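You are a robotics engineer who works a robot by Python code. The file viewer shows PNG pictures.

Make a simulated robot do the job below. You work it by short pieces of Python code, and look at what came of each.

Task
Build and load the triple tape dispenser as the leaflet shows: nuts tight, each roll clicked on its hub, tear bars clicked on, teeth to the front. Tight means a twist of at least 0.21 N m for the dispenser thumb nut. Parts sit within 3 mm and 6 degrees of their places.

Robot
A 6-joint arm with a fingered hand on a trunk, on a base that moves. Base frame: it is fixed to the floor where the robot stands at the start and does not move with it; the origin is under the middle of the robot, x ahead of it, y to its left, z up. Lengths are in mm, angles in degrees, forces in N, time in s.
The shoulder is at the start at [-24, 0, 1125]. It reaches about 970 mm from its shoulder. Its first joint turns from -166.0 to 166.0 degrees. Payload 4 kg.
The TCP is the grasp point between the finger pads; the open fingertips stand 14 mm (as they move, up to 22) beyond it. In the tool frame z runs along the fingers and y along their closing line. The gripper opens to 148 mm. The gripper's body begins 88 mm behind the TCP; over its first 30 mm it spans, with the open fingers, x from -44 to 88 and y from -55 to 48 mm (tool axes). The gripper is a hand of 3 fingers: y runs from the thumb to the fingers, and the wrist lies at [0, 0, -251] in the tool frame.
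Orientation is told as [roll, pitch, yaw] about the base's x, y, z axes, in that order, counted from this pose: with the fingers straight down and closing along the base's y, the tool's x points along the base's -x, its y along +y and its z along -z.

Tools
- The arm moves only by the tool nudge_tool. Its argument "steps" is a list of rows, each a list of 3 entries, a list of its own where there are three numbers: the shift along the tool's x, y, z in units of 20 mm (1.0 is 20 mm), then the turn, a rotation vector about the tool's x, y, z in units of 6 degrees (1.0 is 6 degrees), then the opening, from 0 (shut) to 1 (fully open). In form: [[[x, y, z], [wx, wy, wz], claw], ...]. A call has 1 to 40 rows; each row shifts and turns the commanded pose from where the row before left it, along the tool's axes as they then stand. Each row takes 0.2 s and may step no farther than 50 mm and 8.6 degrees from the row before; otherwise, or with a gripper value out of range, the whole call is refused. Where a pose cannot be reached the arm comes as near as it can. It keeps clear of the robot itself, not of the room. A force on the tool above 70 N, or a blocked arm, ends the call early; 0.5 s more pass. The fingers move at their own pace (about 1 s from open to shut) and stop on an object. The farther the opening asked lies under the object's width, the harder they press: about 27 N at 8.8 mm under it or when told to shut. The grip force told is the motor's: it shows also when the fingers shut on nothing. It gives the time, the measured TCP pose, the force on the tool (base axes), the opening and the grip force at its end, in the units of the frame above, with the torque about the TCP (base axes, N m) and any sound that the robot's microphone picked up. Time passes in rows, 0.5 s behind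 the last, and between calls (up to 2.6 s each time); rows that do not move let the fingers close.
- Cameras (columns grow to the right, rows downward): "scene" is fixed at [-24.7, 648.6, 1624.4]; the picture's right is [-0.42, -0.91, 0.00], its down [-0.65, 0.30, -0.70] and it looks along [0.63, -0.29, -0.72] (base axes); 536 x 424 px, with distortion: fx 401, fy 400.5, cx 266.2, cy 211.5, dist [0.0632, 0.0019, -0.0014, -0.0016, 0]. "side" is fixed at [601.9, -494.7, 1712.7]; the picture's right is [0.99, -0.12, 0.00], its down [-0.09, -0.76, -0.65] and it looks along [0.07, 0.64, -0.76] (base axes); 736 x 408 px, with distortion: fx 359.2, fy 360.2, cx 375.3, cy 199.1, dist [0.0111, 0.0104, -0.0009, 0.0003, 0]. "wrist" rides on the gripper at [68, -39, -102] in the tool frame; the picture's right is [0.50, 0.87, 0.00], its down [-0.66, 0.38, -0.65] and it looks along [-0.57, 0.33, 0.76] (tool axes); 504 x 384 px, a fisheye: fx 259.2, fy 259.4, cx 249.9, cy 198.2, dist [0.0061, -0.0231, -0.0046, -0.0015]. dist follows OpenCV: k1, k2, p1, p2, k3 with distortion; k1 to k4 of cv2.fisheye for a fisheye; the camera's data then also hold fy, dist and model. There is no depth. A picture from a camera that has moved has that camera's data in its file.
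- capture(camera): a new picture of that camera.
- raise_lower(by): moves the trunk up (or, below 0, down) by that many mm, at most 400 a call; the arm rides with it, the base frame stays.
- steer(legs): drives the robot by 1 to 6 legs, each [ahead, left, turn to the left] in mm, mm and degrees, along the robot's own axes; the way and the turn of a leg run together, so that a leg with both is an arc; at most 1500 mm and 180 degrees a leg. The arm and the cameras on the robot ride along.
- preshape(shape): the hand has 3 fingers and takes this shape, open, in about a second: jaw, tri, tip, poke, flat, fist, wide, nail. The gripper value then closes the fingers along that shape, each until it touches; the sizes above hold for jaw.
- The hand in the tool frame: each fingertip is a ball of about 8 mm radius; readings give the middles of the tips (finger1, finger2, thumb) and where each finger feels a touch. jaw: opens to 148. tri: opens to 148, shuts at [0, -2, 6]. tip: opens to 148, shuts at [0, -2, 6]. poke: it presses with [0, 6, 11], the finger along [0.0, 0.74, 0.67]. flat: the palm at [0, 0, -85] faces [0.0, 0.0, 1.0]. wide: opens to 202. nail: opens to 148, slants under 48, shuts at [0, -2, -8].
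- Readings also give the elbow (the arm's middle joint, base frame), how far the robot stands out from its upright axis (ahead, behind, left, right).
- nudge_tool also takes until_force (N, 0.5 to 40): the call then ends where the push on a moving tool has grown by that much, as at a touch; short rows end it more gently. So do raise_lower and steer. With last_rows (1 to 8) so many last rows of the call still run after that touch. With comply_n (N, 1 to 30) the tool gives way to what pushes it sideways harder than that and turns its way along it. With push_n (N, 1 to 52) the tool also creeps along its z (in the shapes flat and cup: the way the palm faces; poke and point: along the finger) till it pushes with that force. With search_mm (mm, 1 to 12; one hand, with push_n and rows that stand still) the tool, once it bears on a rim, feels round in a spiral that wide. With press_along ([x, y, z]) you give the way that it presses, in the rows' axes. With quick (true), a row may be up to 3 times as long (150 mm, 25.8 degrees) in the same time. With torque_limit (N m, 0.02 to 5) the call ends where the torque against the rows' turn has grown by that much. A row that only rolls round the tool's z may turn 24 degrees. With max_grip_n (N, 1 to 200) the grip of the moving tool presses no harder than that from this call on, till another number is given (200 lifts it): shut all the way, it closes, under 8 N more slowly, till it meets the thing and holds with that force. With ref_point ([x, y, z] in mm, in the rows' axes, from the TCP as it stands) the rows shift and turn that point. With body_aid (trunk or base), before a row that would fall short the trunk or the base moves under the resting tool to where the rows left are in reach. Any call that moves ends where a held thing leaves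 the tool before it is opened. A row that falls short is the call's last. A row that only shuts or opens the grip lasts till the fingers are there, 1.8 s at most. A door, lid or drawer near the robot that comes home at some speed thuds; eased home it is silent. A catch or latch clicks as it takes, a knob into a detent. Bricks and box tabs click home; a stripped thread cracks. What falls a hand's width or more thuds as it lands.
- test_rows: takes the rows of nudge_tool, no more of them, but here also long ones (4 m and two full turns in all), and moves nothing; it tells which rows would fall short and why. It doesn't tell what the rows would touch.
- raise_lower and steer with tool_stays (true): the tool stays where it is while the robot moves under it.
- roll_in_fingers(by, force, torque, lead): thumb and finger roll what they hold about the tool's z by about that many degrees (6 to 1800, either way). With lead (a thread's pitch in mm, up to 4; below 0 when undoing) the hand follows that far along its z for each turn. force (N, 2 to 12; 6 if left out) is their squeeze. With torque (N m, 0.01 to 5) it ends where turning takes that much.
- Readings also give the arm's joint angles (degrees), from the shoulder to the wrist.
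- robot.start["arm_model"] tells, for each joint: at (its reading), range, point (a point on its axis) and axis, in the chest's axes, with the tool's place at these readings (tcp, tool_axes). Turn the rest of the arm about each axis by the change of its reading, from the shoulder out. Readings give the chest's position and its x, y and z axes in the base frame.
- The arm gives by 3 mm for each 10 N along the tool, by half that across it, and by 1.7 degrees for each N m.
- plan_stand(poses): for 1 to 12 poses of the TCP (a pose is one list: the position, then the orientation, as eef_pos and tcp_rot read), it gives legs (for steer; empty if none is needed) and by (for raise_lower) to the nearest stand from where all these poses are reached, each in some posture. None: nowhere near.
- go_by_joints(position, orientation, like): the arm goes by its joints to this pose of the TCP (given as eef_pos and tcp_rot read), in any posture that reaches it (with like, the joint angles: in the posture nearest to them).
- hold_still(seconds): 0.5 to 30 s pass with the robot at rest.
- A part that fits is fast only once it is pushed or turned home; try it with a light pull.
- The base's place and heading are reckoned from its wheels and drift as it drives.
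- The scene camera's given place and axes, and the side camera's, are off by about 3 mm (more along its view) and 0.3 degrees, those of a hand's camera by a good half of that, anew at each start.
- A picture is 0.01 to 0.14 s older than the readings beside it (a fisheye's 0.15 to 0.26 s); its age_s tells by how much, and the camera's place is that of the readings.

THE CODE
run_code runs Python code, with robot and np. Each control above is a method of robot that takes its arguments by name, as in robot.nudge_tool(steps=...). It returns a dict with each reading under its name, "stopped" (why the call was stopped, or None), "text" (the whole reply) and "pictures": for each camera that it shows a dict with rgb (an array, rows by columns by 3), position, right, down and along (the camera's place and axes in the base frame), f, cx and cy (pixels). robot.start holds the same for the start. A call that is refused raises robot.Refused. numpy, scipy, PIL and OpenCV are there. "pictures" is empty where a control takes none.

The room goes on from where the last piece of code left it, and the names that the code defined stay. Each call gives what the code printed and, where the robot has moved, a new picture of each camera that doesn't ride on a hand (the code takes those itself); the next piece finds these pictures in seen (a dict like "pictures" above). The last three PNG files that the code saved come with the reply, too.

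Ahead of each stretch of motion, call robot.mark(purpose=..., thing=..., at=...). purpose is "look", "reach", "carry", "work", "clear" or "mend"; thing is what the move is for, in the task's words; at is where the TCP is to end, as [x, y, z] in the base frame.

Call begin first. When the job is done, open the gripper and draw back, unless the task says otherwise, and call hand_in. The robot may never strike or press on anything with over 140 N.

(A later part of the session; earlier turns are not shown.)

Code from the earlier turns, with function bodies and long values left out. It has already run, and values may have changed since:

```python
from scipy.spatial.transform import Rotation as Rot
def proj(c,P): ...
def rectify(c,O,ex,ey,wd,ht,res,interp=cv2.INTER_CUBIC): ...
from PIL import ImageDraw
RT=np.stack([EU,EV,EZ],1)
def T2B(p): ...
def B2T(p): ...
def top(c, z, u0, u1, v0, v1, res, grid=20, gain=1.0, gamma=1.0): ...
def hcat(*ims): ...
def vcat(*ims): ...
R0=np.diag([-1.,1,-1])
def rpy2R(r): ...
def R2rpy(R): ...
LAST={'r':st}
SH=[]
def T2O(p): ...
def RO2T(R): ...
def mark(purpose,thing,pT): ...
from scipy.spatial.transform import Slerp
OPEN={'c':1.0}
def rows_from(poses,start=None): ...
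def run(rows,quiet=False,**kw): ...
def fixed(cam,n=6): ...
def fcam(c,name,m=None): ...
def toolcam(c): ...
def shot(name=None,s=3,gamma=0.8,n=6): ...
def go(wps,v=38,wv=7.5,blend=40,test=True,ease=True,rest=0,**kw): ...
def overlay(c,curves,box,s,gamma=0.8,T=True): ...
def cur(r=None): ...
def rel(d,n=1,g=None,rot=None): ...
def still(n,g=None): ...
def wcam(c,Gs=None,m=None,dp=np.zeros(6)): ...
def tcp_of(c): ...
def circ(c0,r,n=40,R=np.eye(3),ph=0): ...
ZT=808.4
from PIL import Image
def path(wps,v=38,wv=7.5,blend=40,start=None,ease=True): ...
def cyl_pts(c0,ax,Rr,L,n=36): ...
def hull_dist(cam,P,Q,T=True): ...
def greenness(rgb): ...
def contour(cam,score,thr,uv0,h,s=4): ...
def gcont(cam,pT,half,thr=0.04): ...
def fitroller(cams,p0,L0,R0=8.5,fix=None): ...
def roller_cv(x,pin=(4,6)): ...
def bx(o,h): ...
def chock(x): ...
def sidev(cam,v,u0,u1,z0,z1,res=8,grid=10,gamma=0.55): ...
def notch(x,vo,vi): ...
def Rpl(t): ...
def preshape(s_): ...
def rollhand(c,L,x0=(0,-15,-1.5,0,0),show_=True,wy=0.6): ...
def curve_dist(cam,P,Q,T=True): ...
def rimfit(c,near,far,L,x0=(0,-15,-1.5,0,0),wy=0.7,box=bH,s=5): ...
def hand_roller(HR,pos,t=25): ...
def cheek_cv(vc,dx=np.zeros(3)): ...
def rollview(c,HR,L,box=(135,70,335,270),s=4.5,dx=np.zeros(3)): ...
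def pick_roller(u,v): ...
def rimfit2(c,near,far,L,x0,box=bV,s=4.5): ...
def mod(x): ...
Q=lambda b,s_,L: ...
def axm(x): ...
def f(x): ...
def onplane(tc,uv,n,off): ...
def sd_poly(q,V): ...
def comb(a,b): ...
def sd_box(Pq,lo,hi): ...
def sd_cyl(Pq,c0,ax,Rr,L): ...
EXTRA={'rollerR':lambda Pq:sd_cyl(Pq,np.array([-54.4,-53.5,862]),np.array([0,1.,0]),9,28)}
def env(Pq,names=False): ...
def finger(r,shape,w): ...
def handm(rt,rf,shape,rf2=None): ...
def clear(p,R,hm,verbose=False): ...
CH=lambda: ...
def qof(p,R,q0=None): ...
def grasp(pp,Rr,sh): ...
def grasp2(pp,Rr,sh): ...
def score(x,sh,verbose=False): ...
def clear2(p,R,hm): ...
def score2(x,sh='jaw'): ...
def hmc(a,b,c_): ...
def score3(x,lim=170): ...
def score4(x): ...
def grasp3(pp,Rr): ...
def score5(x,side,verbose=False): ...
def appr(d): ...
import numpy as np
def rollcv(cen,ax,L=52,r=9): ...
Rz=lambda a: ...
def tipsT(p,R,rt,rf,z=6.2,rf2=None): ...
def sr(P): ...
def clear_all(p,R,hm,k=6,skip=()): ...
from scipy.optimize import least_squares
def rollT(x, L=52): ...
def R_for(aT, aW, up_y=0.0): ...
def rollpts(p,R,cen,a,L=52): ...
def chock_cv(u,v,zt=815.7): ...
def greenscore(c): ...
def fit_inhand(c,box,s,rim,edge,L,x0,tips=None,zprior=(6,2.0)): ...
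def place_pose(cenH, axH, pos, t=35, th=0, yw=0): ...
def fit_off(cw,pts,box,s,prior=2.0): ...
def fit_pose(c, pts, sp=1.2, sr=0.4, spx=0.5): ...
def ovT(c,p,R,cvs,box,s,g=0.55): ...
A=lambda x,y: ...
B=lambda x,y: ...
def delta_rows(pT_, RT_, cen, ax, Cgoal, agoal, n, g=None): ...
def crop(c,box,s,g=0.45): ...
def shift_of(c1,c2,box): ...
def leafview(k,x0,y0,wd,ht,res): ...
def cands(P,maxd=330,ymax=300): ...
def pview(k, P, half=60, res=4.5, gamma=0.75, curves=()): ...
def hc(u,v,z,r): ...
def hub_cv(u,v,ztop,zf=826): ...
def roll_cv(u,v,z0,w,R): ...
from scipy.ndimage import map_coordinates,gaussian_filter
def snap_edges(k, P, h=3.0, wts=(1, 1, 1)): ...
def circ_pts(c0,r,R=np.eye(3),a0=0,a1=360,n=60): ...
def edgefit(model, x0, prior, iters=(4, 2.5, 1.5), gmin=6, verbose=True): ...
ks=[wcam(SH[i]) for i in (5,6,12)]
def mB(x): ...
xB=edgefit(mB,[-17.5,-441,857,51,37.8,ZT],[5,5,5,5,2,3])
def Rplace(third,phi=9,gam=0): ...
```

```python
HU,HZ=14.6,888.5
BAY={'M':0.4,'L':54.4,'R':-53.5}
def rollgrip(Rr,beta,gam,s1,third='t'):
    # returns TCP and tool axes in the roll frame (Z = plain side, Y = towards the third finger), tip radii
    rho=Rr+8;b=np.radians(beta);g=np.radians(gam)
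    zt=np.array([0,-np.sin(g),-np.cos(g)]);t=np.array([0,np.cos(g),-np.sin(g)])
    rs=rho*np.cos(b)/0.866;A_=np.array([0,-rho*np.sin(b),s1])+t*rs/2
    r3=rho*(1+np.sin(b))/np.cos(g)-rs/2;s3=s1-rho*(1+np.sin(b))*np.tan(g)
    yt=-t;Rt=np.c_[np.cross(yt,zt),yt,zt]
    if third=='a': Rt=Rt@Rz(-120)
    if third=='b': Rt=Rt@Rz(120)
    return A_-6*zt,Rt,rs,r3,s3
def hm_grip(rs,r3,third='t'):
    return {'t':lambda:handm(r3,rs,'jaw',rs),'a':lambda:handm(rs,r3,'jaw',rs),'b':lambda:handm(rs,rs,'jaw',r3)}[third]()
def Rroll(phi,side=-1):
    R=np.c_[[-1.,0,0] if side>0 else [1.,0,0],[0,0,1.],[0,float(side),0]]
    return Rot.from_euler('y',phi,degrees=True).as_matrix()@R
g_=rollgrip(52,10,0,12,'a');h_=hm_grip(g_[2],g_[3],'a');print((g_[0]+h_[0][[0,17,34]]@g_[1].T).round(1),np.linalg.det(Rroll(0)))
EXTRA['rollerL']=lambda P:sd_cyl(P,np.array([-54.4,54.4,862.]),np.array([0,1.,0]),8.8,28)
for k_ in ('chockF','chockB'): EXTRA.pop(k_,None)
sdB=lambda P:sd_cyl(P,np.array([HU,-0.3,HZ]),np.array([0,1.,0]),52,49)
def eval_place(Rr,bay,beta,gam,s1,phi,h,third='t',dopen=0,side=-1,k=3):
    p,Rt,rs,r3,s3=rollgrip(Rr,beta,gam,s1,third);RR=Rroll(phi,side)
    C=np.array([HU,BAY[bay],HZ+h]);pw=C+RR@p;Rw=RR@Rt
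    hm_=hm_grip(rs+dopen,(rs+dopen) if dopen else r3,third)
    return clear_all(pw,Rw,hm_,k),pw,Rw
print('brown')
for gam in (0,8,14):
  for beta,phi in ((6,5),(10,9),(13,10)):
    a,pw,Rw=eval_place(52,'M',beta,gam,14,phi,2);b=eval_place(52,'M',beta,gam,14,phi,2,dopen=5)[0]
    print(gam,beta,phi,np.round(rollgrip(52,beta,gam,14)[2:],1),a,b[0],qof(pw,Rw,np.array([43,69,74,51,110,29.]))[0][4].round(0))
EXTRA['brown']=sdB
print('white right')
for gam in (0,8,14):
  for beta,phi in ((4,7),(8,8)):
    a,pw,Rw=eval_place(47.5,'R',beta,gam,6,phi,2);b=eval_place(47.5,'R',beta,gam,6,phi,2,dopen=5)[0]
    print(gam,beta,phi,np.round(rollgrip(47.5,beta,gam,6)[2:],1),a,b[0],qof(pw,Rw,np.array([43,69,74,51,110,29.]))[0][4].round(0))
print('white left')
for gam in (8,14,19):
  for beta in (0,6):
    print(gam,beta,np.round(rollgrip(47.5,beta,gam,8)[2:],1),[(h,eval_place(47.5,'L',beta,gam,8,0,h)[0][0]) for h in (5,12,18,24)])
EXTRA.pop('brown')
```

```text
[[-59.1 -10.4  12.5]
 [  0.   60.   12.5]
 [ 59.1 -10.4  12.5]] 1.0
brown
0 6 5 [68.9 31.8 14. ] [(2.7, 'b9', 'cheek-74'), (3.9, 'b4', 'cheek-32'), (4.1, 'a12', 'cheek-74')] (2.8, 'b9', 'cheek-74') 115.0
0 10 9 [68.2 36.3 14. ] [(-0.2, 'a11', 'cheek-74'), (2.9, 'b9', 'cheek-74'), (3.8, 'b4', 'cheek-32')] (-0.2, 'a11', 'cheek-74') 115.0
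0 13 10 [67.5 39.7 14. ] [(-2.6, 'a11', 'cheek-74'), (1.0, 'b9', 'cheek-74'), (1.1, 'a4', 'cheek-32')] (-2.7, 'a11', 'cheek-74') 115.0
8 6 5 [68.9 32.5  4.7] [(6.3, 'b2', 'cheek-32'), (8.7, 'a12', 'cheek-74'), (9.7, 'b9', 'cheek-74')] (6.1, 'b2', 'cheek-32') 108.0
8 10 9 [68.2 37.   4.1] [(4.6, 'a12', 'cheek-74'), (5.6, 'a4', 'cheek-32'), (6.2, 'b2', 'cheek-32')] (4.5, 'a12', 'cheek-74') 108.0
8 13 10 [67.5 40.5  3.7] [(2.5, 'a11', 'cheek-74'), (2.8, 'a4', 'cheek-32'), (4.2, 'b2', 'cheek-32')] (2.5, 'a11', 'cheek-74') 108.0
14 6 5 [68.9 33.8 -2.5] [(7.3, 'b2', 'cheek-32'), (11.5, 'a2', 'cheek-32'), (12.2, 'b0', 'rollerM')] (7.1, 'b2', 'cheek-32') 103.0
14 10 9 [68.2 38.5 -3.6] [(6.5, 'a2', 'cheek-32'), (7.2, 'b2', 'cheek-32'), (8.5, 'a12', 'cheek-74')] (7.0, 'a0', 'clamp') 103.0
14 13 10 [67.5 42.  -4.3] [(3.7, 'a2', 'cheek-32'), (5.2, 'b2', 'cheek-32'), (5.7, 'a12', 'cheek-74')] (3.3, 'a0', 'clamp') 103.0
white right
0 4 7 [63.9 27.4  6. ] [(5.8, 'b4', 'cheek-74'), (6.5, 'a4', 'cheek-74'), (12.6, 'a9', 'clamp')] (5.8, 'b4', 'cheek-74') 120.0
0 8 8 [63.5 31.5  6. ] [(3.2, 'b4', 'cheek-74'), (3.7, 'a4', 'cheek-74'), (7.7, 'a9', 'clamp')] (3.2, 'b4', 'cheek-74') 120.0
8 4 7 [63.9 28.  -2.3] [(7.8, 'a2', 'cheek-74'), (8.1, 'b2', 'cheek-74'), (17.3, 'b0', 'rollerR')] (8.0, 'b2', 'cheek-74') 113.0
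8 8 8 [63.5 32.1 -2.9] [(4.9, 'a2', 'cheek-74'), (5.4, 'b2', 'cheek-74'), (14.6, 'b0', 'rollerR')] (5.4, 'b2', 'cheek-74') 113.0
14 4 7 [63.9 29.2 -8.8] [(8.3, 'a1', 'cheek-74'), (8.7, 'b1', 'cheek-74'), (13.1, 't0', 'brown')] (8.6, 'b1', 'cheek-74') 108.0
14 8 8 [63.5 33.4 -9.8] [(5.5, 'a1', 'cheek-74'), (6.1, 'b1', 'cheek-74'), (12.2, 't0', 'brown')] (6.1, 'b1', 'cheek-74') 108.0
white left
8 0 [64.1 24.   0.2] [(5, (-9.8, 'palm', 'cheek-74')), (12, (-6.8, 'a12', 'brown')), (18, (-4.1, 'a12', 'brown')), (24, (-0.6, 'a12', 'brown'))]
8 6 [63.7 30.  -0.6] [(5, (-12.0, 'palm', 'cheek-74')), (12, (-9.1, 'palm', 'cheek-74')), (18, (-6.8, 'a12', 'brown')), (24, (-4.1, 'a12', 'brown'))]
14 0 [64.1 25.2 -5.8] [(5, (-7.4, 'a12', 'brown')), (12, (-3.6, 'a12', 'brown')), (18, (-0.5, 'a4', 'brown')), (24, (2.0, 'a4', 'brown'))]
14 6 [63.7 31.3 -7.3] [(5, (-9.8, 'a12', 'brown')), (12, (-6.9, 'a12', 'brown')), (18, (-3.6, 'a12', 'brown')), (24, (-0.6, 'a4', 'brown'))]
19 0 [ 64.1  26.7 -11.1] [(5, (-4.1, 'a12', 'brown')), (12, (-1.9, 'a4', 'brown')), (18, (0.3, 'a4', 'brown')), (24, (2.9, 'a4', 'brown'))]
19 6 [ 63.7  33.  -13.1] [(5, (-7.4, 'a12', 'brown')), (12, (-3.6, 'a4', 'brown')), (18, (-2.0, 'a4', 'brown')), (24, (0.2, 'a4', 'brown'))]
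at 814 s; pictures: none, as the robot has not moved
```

```python
def R2O_rpy(R):
    M=RO2T(np.eye(3)).T@R
    return Rot.from_matrix(M@R0.T).as_euler('xyz',degrees=True)
print(R2O_rpy(cur()[1]),LAST['r']['tcp_rot'])
def poseO(p,R): return [float(x) for x in T2O(p)]+[float(x) for x in R2O_rpy(R)]
def pick_pose(C,az,Rr,beta,gam,s1,third='t'):
    # roll lying flat with mid-plane centre C; third finger at azimuth az
    p,Rt,rs,r3,s3=rollgrip(Rr,beta,gam,s1,third);RR=Rz(az-90)
    return np.array(C,float)+RR@p,RR@Rt,rs,r3
def pstand(poses):
    try:
        o=robot.plan_stand(poses=[poseO(*x) for x in poses])
    except Exception as e:
        o=robot.plan_stand(poses=[[poseO(*x)[:3],poseO(*x)[3:]] for x in poses])
    return o['text'] if isinstance(o,dict) else o
for gam in (0,3,6):
    p,R,_,_=pick_pose([385,110,820.5],178,47.5,5,gam,6);print(gam,qof(p,R,np.array([3,70,30,0,60,0.])),pstand([(p,R)])[:400])
p,R,_,_=pick_pose([290,438,820.5],203,47.5,5,5,6);print(qof(p,R,np.array([-23,70,30,0,60,0.])),pstand([(p,R)])[:400])
p,R,_,_=pick_pose([-15.5,-441.5,832.5],122,52,9,10,14);print(qof(p,R,np.array([58,60,60,0,60,160.])),pstand([(p,R)])[:400])
for gam in (5,8):
    a,pw,Rw=eval_place(47.5,'R',6,gam,6,7,2);print(pstand([(pw,Rw)])[:400])
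```

```text
[ 30.1  -5.5 120.4] [30.1, -5.5, 120.4]
0 (array([ 0.94, 79.79, 12.57,  0.13, 77.69, -1.23]), np.float64(10.927941594729825)) legs: None
by: None
3 (array([ 0.96, 80.2 , 12.09,  0.2 , 76.61, -1.26]), np.float64(2.2643398766901854)) legs: None
by: None
6 (array([ 0.98, 71.55, 30.65,  0.29, 64.2 , -1.36]), np.float64(0.011868260975344375)) legs: None
by: None
(array([-25.33,  62.24,  51.83,  -3.97,  54.1 ,   1.9 ]), np.float64(0.03598503799659317)) legs: []
by: 0.0
(array([56.1 , 54.59, 71.45,  9.71, 40.04, -6.5 ]), np.float64(0.0330536223140311)) legs: [[-75.0, -150.0, 0.0]]
by: 0.0
legs: [[-75.0, -225.0, 0.0]]
by: 0.0
legs: [[-75.0, -225.0, 0.0]]
by: 0.0
at 814 s; pictures: scene, side
```

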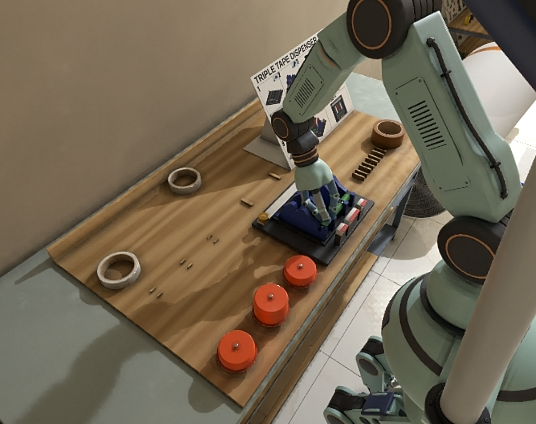

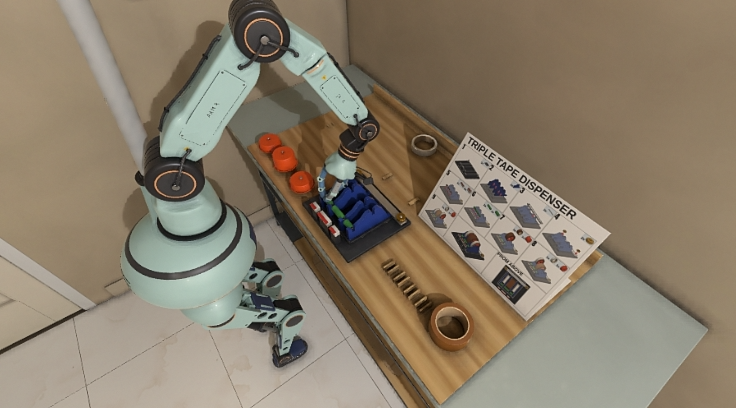

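```python
def test_path(wps,n=10):
    p0,R0_=cur();ps=[]
    for p,R in wps:
        sl_=Slerp([0,1],Rot.from_matrix([R0_,R]))
        ps+=[(p0+(np.array(p)-p0)*t,sl_([t]).as_matrix()[0],OPEN['c']) for t in np.linspace(0,1,n+1)[1:]];p0,R0_=np.array(p),R
    return robot.test_rows(steps=rows_from(ps))['text'].split('\n')[0]
mid=(np.array([60,100,1000.]),rpy2R([0,0,-180]))
for gam in (4,5,6,7):
    p,R,_,_=pick_pose([385,110,820.5],178,47.5,5,gam,6);print(gam,R2rpy(R).round(0),test_path([mid,(p+[-30,0,60],R),(p,R)])[:330])
p,R,_,_=pick_pose([-15.5,-441.5,832.5],122,52,9,10,14);print(R2rpy(R).round(0),test_path([mid,(p+[0,0,80],R),(p,R)])[:330])
for gam,bay,Rr in ((10,'M',52),(5,'R',47.5),(8,'R',47.5),(12,'R',47.5)):
    a,pw,Rw=eval_place(Rr,bay,6,gam,6,7,2);print(gam,bay,test_path([mid,(pw+[0,0,80],Rw),(pw,Rw)])[:330])
```

```text
4 [  4.   0. -92.] every row is in reach
5 [  5.   0. -92.] every row is in reach
6 [  6.   0. -92.] every row is in reach
7 [  7.   0. -92.] every row is in reach
[  10.    0. -148.] every row is in reach
10 M every row is in reach
5 R would fall short: row 20, 21, 22, 23, 24, 25, 26, 27, 28 (row 20: joint 5 at its end (1 is at the shoulder); short by 8.0 mm and 4.0 degrees; no clear posture reaches the last pose from here; it does with the base 100.0 mm ahead and 0.0 to the left; it does with the tool turned by [-1.0, -2.0, -15.0] degrees about the base axes;
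8 R would fall short: row 20, 21 (row 20: joint 5 at its end (1 is at the shoulder); short by 3.0 mm and 2.0 degrees; another posture of the arm reaches the last pose; with body_aid the robot looks for a place from which the rows are in reach)
12 R every row is in reach
at 814 s; pictures: scene, side
```

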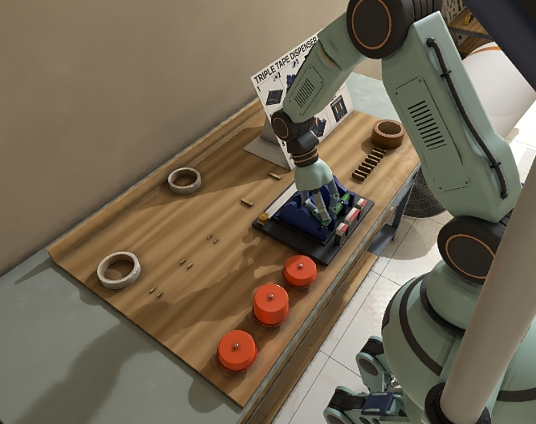

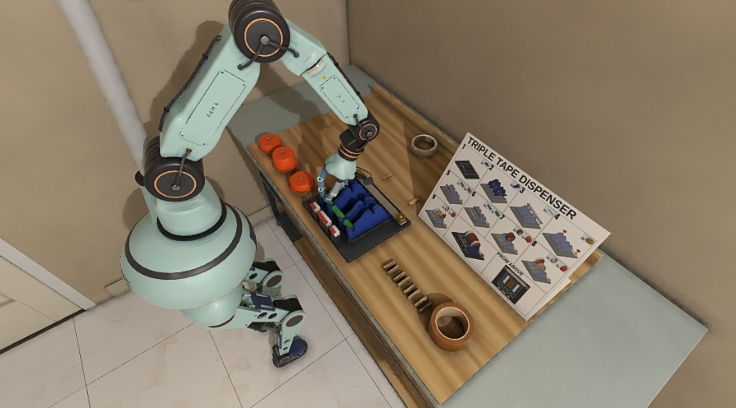

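```python
sd=fcam(fixed('side',12),'side')
a_=top(sd,815,-170,110,-560,-250,2.4);b_=top(wcam(SH[5]),815,-170,110,-560,-250,2.4)
hcat(a_,b_).save('z2.png')
```

```text
at 814 s; pictures: z2.png
```

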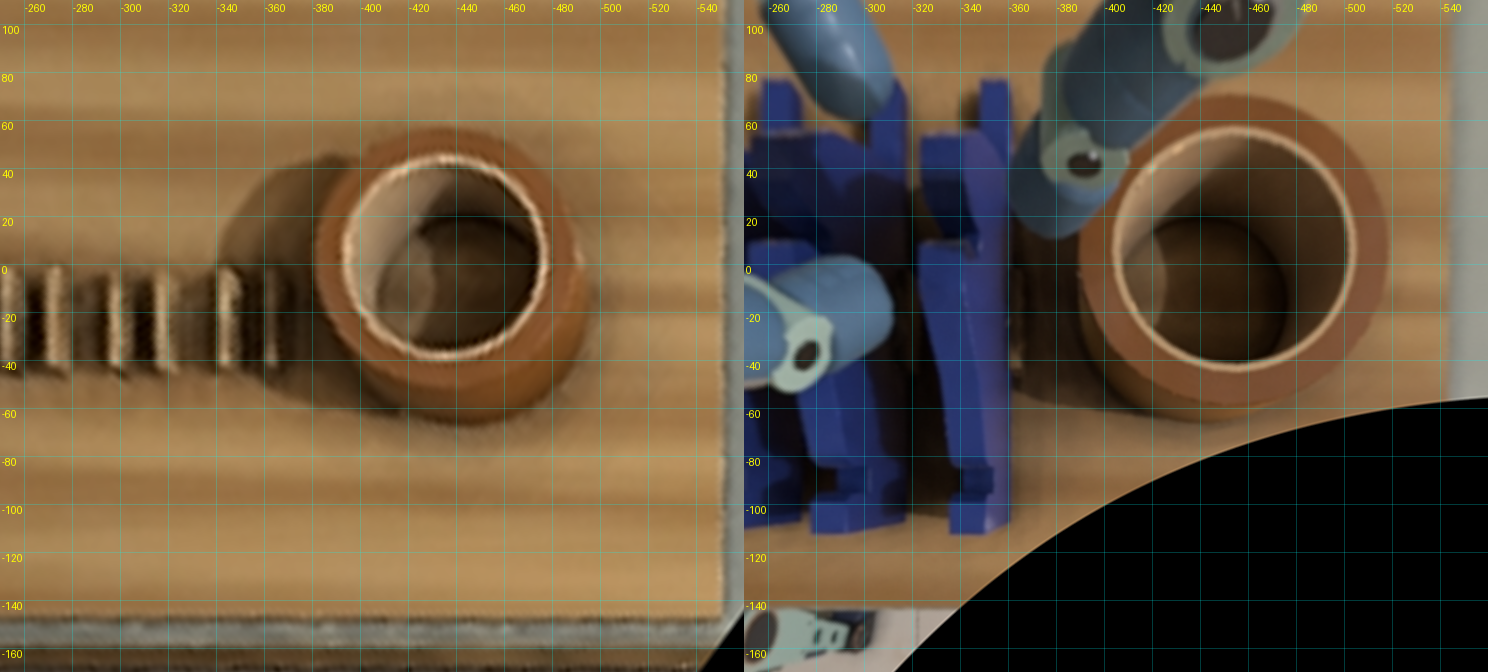

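```python
CB=np.array([-15.5,-441.5,ZT+24])
pB,RB,rsB,r3B=pick_pose(CB,150,52,9,10,13);print(pB,R2rpy(RB),rsB,r3B)
mark('reach','brown tape roll',pB)
p0,R0_c=cur()
wps=[(p0+[14,0,45],R0_c,20),(np.array([-35,10,985.]),rpy2R([18,0,115]),70),(np.array([-35,-250,965.]),rpy2R([8,0,-165]),138),(pB+[0,10,75],RB,138),(pB+[0,0,38],RB,138)]
out,rw=path(wps,40,7.8,35)
print(len(rw),min(clear_all(o[0],o[1],handm(o[2]*74+8,o[2]*74+8,'jaw'),1,skip=('table',))[0] for o in out))
r=go(wps,40,7.8,35,rest=2)
c=shot();cw=wcam(c);pc_,Rc_=tcp_of(c);print(pc_)
overlay(cw,roll_cv(CB[0],CB[1],ZT,48,52),(60,0,440,330),3,0.7).save('z2.png')
```

```text
[ -37.46 -428.82  845.37] [  10.    0. -120.] 68.43106285878552 36.24092841282958
23 (12.5, 't6', 'cheek75')
t 819.6 T pos [ -36.7 -429.7  883.5] rpy [   9.9    0.1 -119.9] F(T) [ 0.8 -0.4  0.7] M(T) [-0.02  0.   -0.02] w 138.0 grip 0.1 stop: None
   tips [[66.7, 37.8, 6.5], [-65.8, 37.8, 5.9], [0.0, -76.4, 5.7]] q [59.4, 53.0, 0.0, 68.3, 16.2, 47.4, -41.4] {'mean force': [-0.43, 0.11, -0.16], "joints allow a turn about the tool's z of": [210.0, -130.0], 'stops so far': 1}
shot 186 6 cam [ 748.2 -118.1  977.9]
[ -36.83 -429.84  883.64]
at 820 s; pictures: scene, side, z2.png
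```

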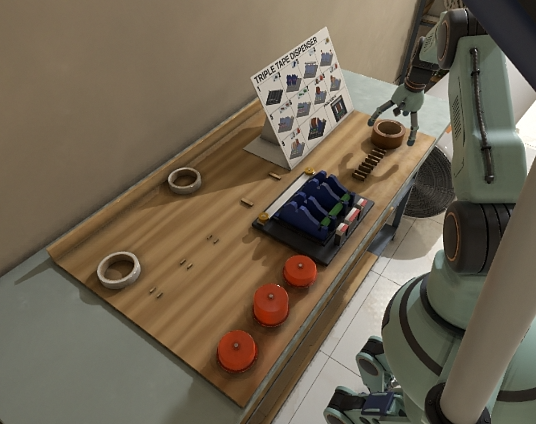

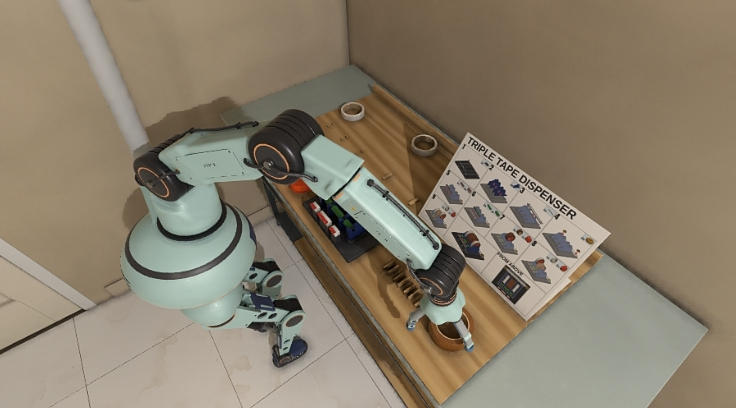

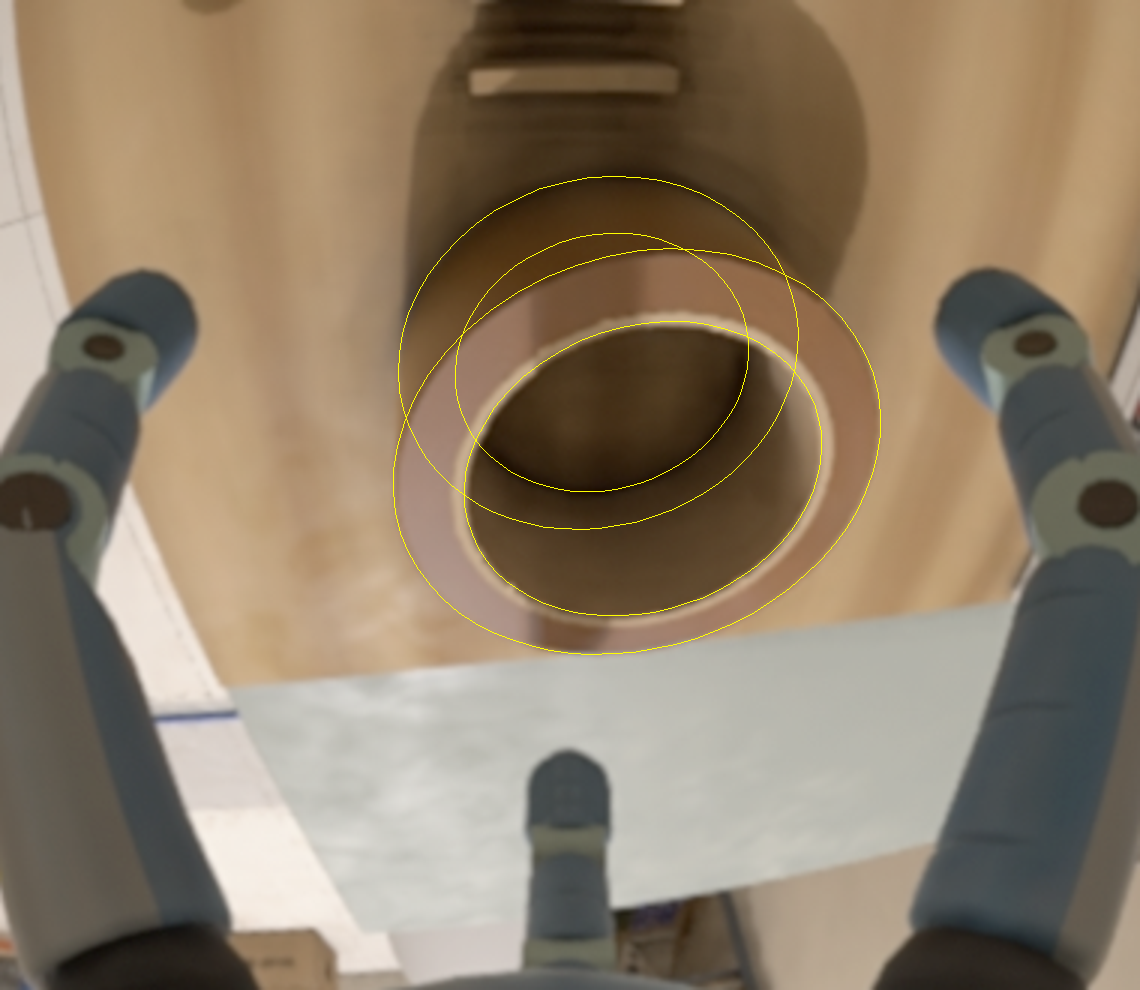

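```python
r=go([(pB,RB,138)],v=12,until_force=5)
r=run(still(3,0),max_grip_n=12)
c=shot();cw=wcam(c);pc_,Rc_=tcp_of(c);print(pc_)
tc=toolcam(c)
def mRoll(tc,Rr,w,arcs=None):
    def model(x):
        n=np.array([x[3],x[4],-1.]);n/=np.linalg.norm(n);e1=np.cross([0,1.,0],n);e1/=np.linalg.norm(e1);Rm=np.c_[e1,np.cross(n,e1),n]
        top_=x[:3]+n*w/2;bot=x[:3]-n*w/2
        d=Rm.T@(tc['position']-x[:3]);az=np.degrees(np.arctan2(d[1],d[0]))
        L=[circ_pts(top_,Rr,Rm),circ_pts(top_,38,Rm),circ_pts(bot,Rr,Rm,az-45,az+45,20),circ_pts(bot,38,Rm,az+135,az+225,20)]
        return [(tc,B2T(P)) for P in L]
    return model
def nrm(x): 
    n=np.array([x[3],x[4],-1.]);return n/np.linalg.norm(n)
x0=np.r_[Rc_.T@(CB-pc_),0,(Rc_.T@[0,0,1.])[1]/abs((Rc_.T@[0,0,1.])[2])];print(x0)
xH=edgefit(mRoll(tc,52,48),x0,[3,3,3,0.05,0.05])
print('roll T',pc_+Rc_@xH[:3],Rc_@nrm(xH))
overlay(tc,[P for _,P in mRoll(tc,52,48)(xH)],(60,0,440,330),3,0.7).save('z2.png')
```

```text
t 821.6 T pos [ -38.2 -427.8  846.2] rpy [   9.9    0.1 -120. ] F(T) [ 0.5  0.1 -0.6] M(T) [-0.   -0.02 -0.03] w 138.0 grip 0.1 stop: None
   tips [[66.7, 37.8, 6.5], [-65.8, 37.8, 5.9], [0.0, -76.4, 5.7]] q [59.1, 56.1, 0.0, 68.9, 17.1, 43.8, -42.4] {"joints allow a turn about the tool's z of": [210.0, -130.0], 'stops so far': 1}
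t 827.1 T pos [ -36.6 -428.9  846.7] rpy [  10.2    0.1 -119.8] F(T) [ 2.7 -1.4  2.5] M(T) [-0.06 -0.03  0.  ] w 105.2 grip 12.4 stop: None
   tips [[54.5, 27.9, 5.5], [-57.2, 29.5, 6.8], [0.3, -49.1, 7.4]] q [59.0, 56.1, 0.0, 68.8, 17.2, 43.6, -42.5] {'mean force': [1.63, 0.15, 1.43], 'touch': [[49.8, 26.1, 6.3], [-51.8, 29.1, 6.7], None], "joints allow a turn about the tool's z of": [210.0, -130.0], 'stops so far': 1}
shot 187 6 cam [ 747.8 -116.1  939.3]
[ -36.57 -428.9   846.52]
[-0.48 21.7  18.2   0.    0.18]
fit [-0.6  18.99 18.18  0.01  0.18] n [60, 60, 7, 11] med res 0.25846385976012887
roll T [ -17.88 -440.27  831.95] [0.01 0.   1.  ]
at 829 s; pictures: scene, side, z2.png
```

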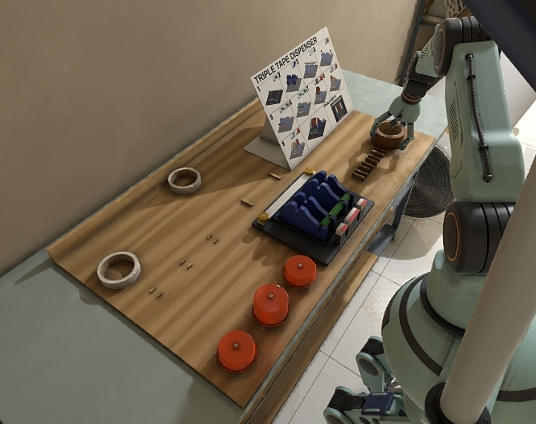

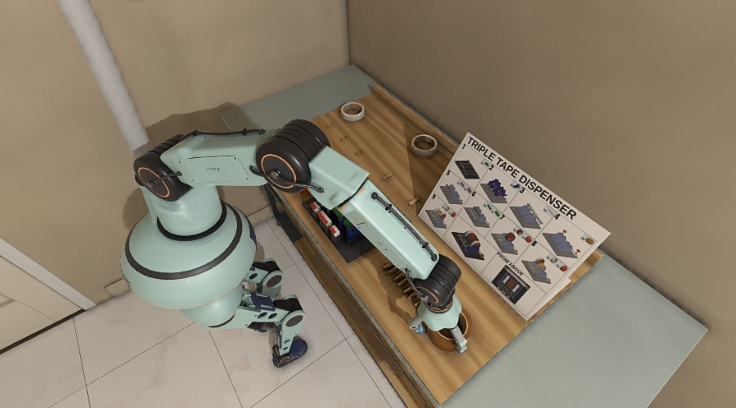

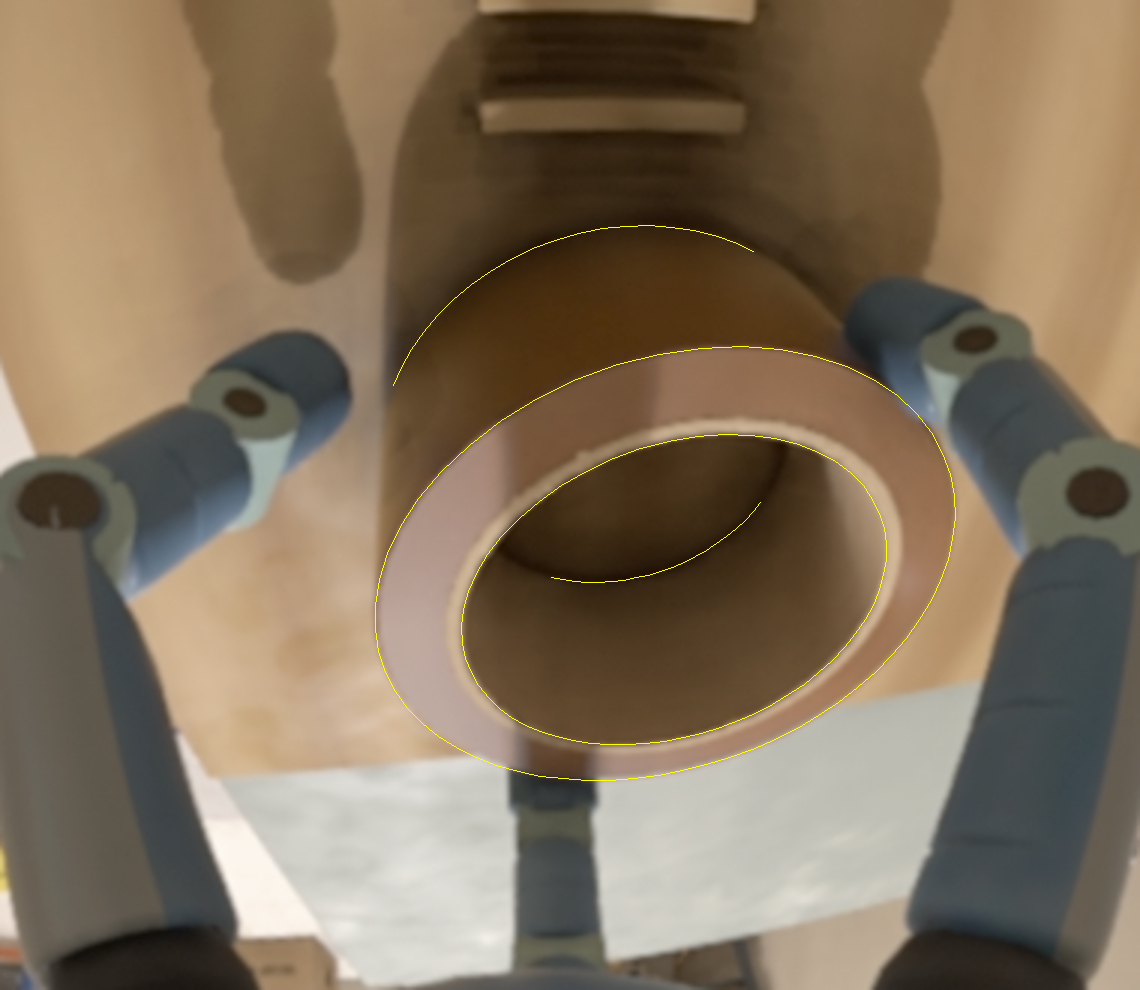

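```python
r=run(still(2,0),max_grip_n=24)
c=shot();cw=wcam(c);pc_,Rc_=tcp_of(c);tc=toolcam(c)
xH=edgefit(mRoll(tc,52,48),xH,[3,3,3,0.05,0.05])
print('roll T',pc_+Rc_@xH[:3],Rc_@nrm(xH))
overlay(tc,[P for _,P in mRoll(tc,52,48)(xH)],(60,0,440,330),2.5,0.7).save('z2.png')
```

```text
t 832.3 T pos [ -36.9 -429.1  847.4] rpy [  10.3    0.1 -119.8] F(T) [ 2.6 -1.1  2.2] M(T) [-0.06 -0.14 -0.05] w 87.3 grip 24.0 stop: None
   tips [[54.1, 22.1, 6.0], [-56.6, 25.4, 7.1], [0.0, -39.9, 4.9]] q [59.1, 56.0, 0.0, 68.9, 17.3, 43.6, -42.6] {'mean force': [3.14, 0.38, 2.97], 'touch': [[49.3, 21.6, 5.9], [-51.6, 24.8, 7.2], [-0.6, -34.5, 5.7]], "joints allow a turn about the tool's z of": [210.0, -130.0], 'stops so far': 1}
shot 188 6 cam [ 747.8 -116.   939.6]
fit [ 0.09 18.27 18.85  0.03  0.24] n [29, 34, 5, 9] med res 0.2736061218775756
roll T [ -18.25 -439.49  831.77] [ 0.06 -0.    1.  ]
at 832 s; pictures: scene, side, z2.png
```

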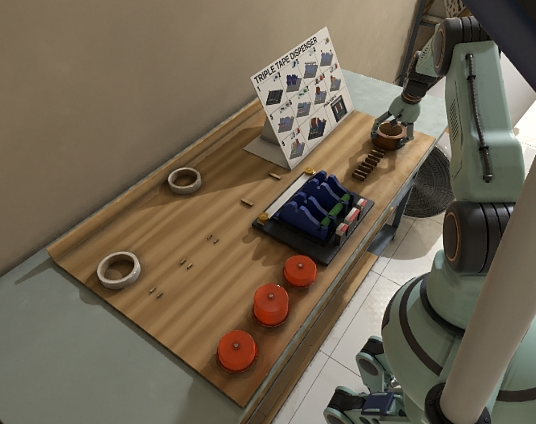

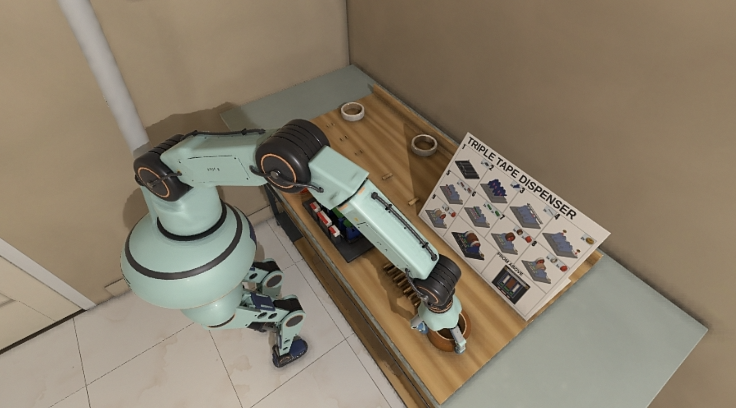

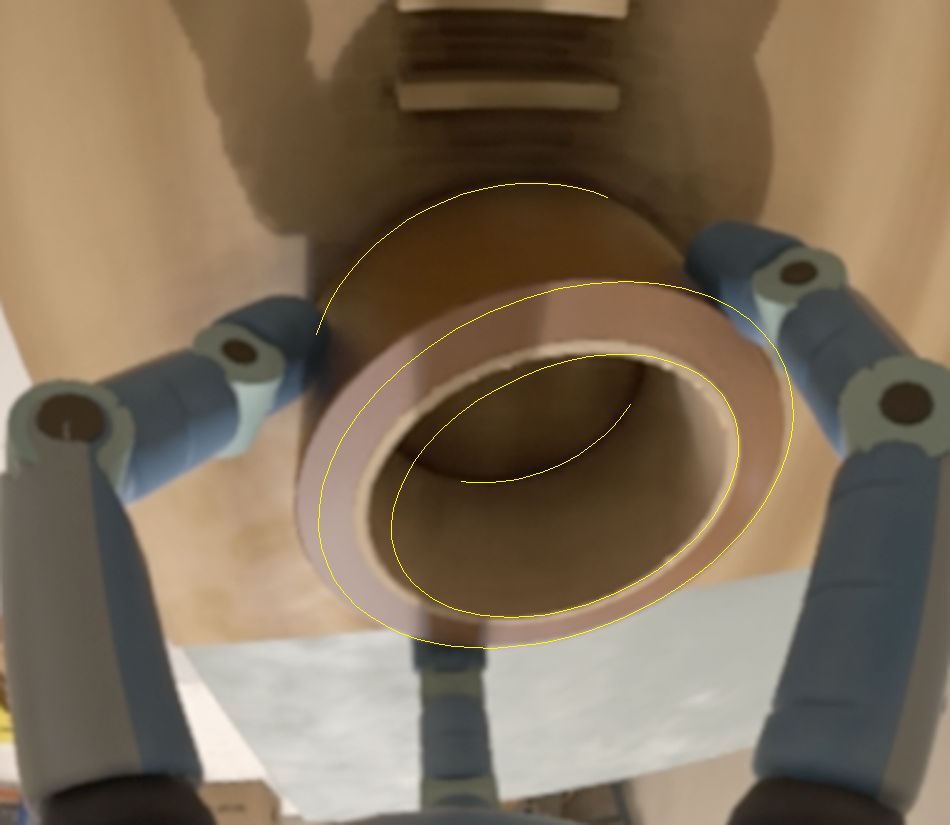

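```python
mark('carry','brown tape roll',[-74-21,320.8,900])
r=run(rel([0,0,6],1)+rel([0,0,24],2)+still(2))
c=shot();cw=wcam(c);pc_,Rc_=tcp_of(c);tc=toolcam(c)
xH=edgefit(mRoll(tc,52,48),[-0.8,16,17.7,0.01,0.18],[3,3,3,0.05,0.05],iters=(3,2,1.5,1.5))
print('roll T',pc_+Rc_@xH[:3],Rc_@nrm(xH))
overlay(tc,[P for _,P in mRoll(tc,52,48)(xH)],(130,60,420,290),4,0.7).save('z2.png')
```

```text
t 833.8 T pos [ -38.5 -428.3  875.6] rpy [   9.9    0.2 -119.9] F(T) [-0.2  0.1 -1.7] M(T) [0.01 0.05 0.  ] w 87.4 grip 23.8 stop: None
   tips [[53.5, 21.5, 5.7], [-57.0, 23.9, 6.3], [-0.3, -40.5, 5.4]] q [59.4, 53.4, 0.0, 69.0, 16.4, 46.4, -41.7] {'mean force': [-0.05, 0.05, -1.95], 'touch': [[50.0, 20.3, 6.0], [-51.8, 23.9, 6.1], [-1.4, -35.0, 6.4]], "joints allow a turn about the tool's z of": [210.0, -130.0], 'stops so far': 1}
shot 189 6 cam [ 747.3 -117.2  969.5]
fit [-1.01 14.43 18.67  0.01  0.18] n [60, 59, 6, 20] med res 0.27125559183768483
roll T [ -23.72 -438.09  859.71] [0.01 0.   1.  ]
at 834 s; pictures: scene, side, z2.png
```

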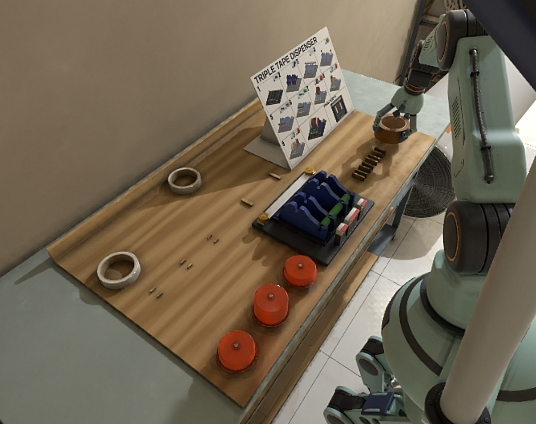

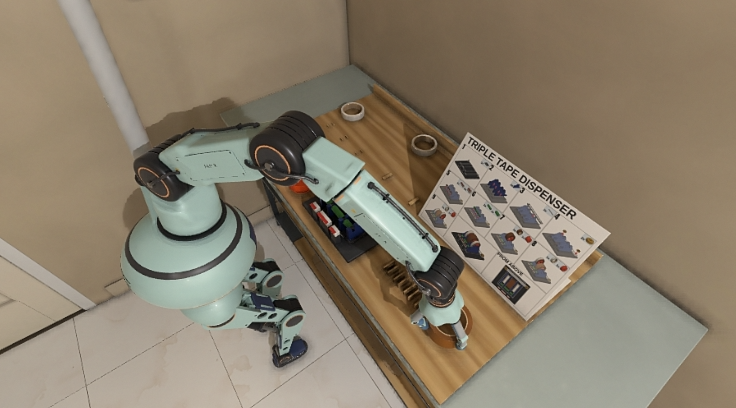

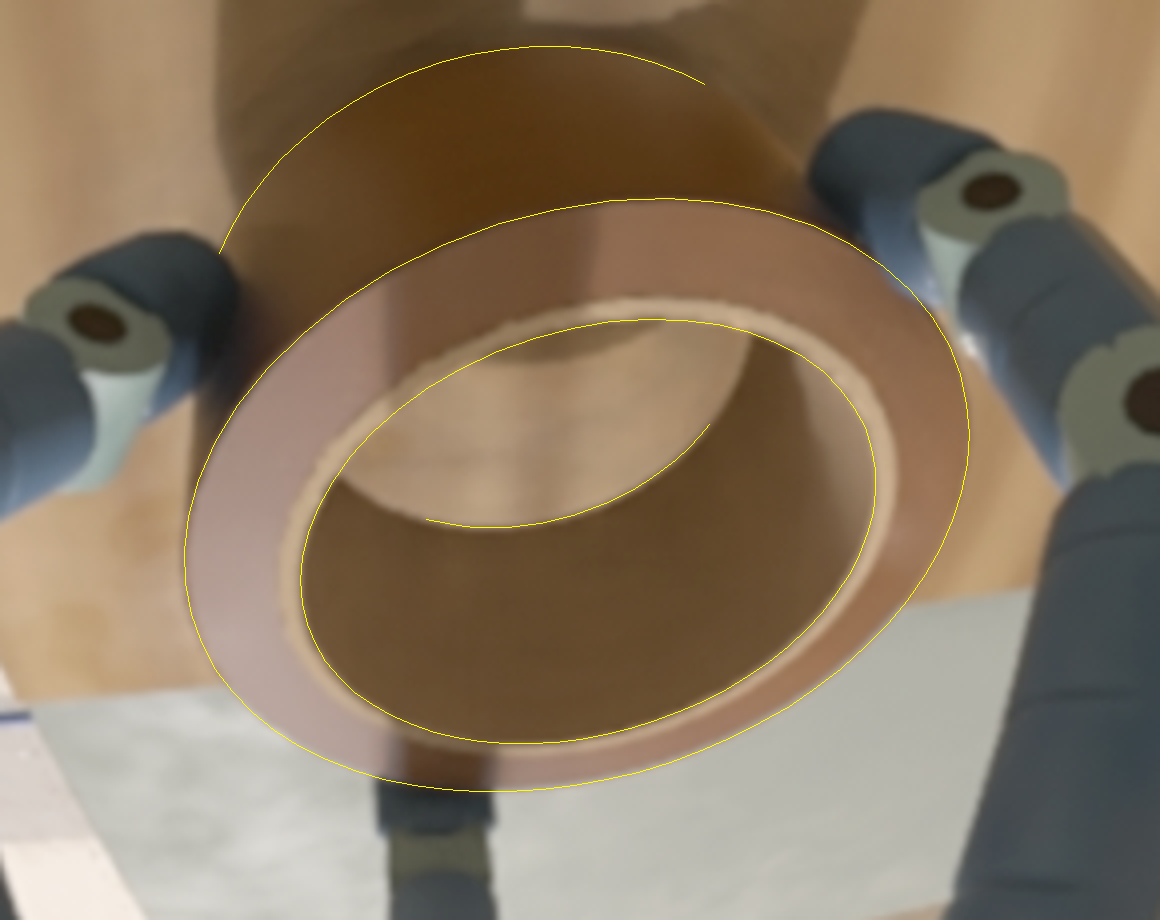

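```python
def roll_pose(xH,C,nW,azThumb=None,Rref=None):
    # tool pose that puts the held roll's centre at C with its plain-side normal along nW, closest to Rref
    n=nrm(xH);Rd=Rot.align_vectors([nW],[Rref@n])[0].as_matrix();R=Rd@Rref
    return np.array(C,float)-R@xH[:3],R
p0,R0_c=cur()
pH,RH=roll_pose(xH,[-73.8,320.8,897.5+24],[0,0,1.],Rref=R0_c)
wps=[(p0+[0,30,70],RH,None),(np.array([-40,-130,978.]),RH,None),(np.array([-60,130,978.]),RH,None),(pH+[0,-5,32],RH,None),(pH,RH,None)]
r=go(wps,42,7.5,40,rest=2)
c=shot();cw=wcam(c);pc_,Rc_=tcp_of(c);tc=toolcam(c)
xH=edgefit(mRoll(tc,52,48),xH,[3,3,3,0.05,0.05],iters=(2,1.5))
print('roll T',pc_+Rc_@xH[:3],Rc_@nrm(xH))
box=(130,10,420,290)
hcat(overlay(cw,hub_cv(-73.8,320.8,877.5,827),box,2.8,0.7),overlay(cw,[],box,2.8,0.7)).save('z2.png')
```

```text
t 838.8 T pos [-86.8 331.3 931.4] rpy [  10.5    0.5 -120. ] F(T) [-0.6  0.9 -1.4] M(T) [-0.02  0.03  0.01] w 85.8 grip 24.3 stop: None
   tips [[54.5, 22.7, 5.6], [-55.4, 24.2, 6.3], [-0.3, -39.2, 5.7]] q [-41.7, 10.7, 0.0, 138.4, -35.8, 25.5, 101.5] {'mean force': [0.3, 0.05, -2.06], 'touch': [[50.4, 20.6, 5.6], [-52.1, 24.6, 7.6], [-1.3, -33.5, 6.6]], "joints allow a turn about the tool's z of": [70.0, -270.0], 'stops so far': 1}
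shot 190 6 cam [ 324.3  516.5 1024.8]
fit [-0.86 15.36 18.69  0.01  0.16] n [54, 57, 17, 20] med res 0.2164944026028863
roll T [-70.91 321.4  915.65] [-0.02  0.01  1.  ]
at 839 s; pictures: scene, side, z2.png
```

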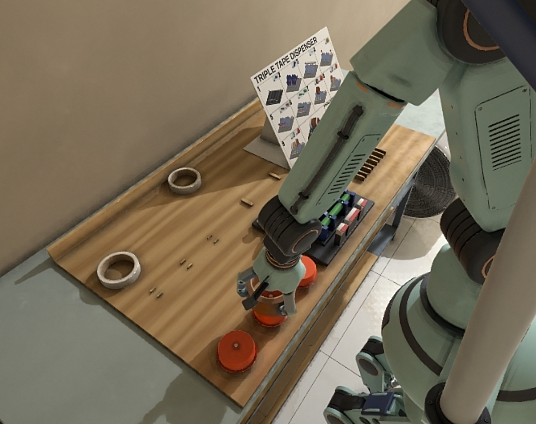

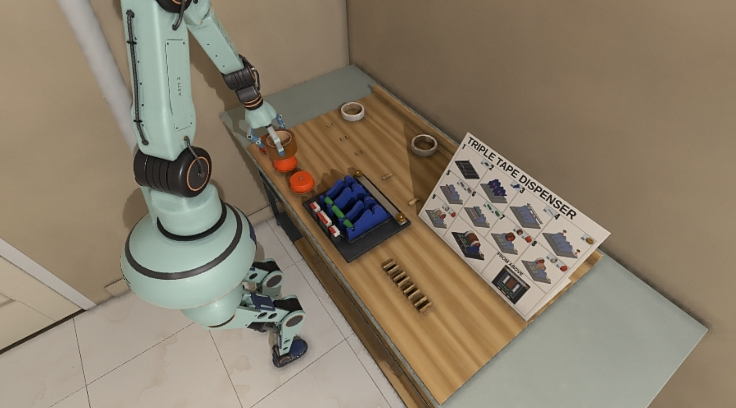

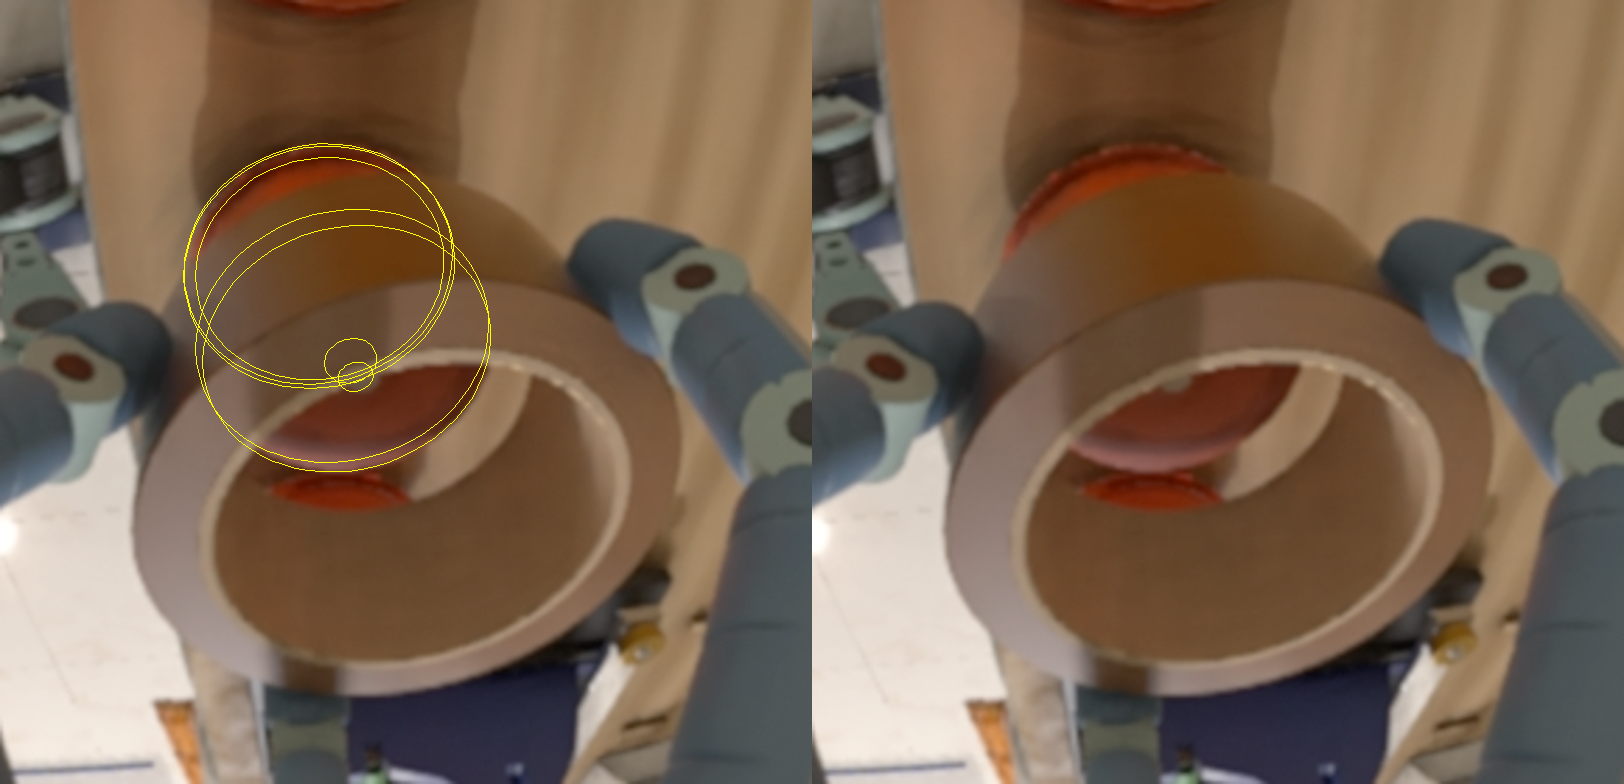

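```python
def occluded(cp,P,C,n,Rr,w,margin=1.5):
    t=np.linspace(0,1,160)[None,:,None];Q=cp+(P[:,None,:]-cp)*t-C
    s=Q@n;rr=np.linalg.norm(Q-s[...,None]*n,axis=-1)
    return ((abs(s)<w/2+margin)&(rr>38-margin)&(rr<Rr+margin)).any(1)
def runs(mask,minlen=4):
    L=[];i=0
    while i<len(mask):
        if mask[i]:
            j=i
            while j<len(mask) and mask[j]: j+=1
            if j-i>=minlen: L.append(slice(i,j))
            i=j
        else: i+=1
    return L
def hub_model(cw,x0,Croll,nroll,Rr,w,Hh):
    # x: u,v,ztop ; Hh: top face to flange top
    cp=B2T(cw['position']);az=np.degrees(np.arctan2(cp[1]-x0[1],cp[0]-x0[0]))
    def curves(x):
        return [circ_pts([x[0],x[1],x[2]-Hh-1],41,a0=az-80,a1=az+80,n=70),circ_pts([x[0],x[1],x[2]],35.6,a0=az+95,a1=az+265,n=70),circ_pts([x[0],x[1],x[2]+6.3],4.0,a0=az+100,a1=az+260,n=12)]
    sel=[runs(~occluded(cp,P,Croll,nroll,Rr,w)) for P in curves(x0)]
    return lambda x:[(cw,P[s]) for P,ss in zip(curves(x),sel) for s in ss]
Cr=pc_+Rc_@xH[:3];nr=Rc_@nrm(xH)
mh=hub_model(cw,[-72,320.8,877.5],Cr,nr,52,48,48)
xh=edgefit(mh,[-72,320.8,877.5],[3,3,1.2],iters=(2.5,2,1.5))
box=(185,45,325,195)
hcat(overlay(cw,[P for _,P in mh(xh)],box,5.5,0.7),overlay(cw,[],box,5.5,0.6)).save('z2.png')
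print(Cr,nr,Cr-24*nr, LAST['r']['chest position'],LAST['r']['trunk travel left (down, up)'])
```

```text
fit [-72.56 321.51 878.33] n [44, 47] med res 0.2519515911350552
[-70.91 321.4  915.65] [-0.02  0.01  1.  ] [-70.49 321.2  891.65] [189.4, 133.0, 1130.5] [-275.0, 42.0]
at 839 s; pictures: z2.png
```

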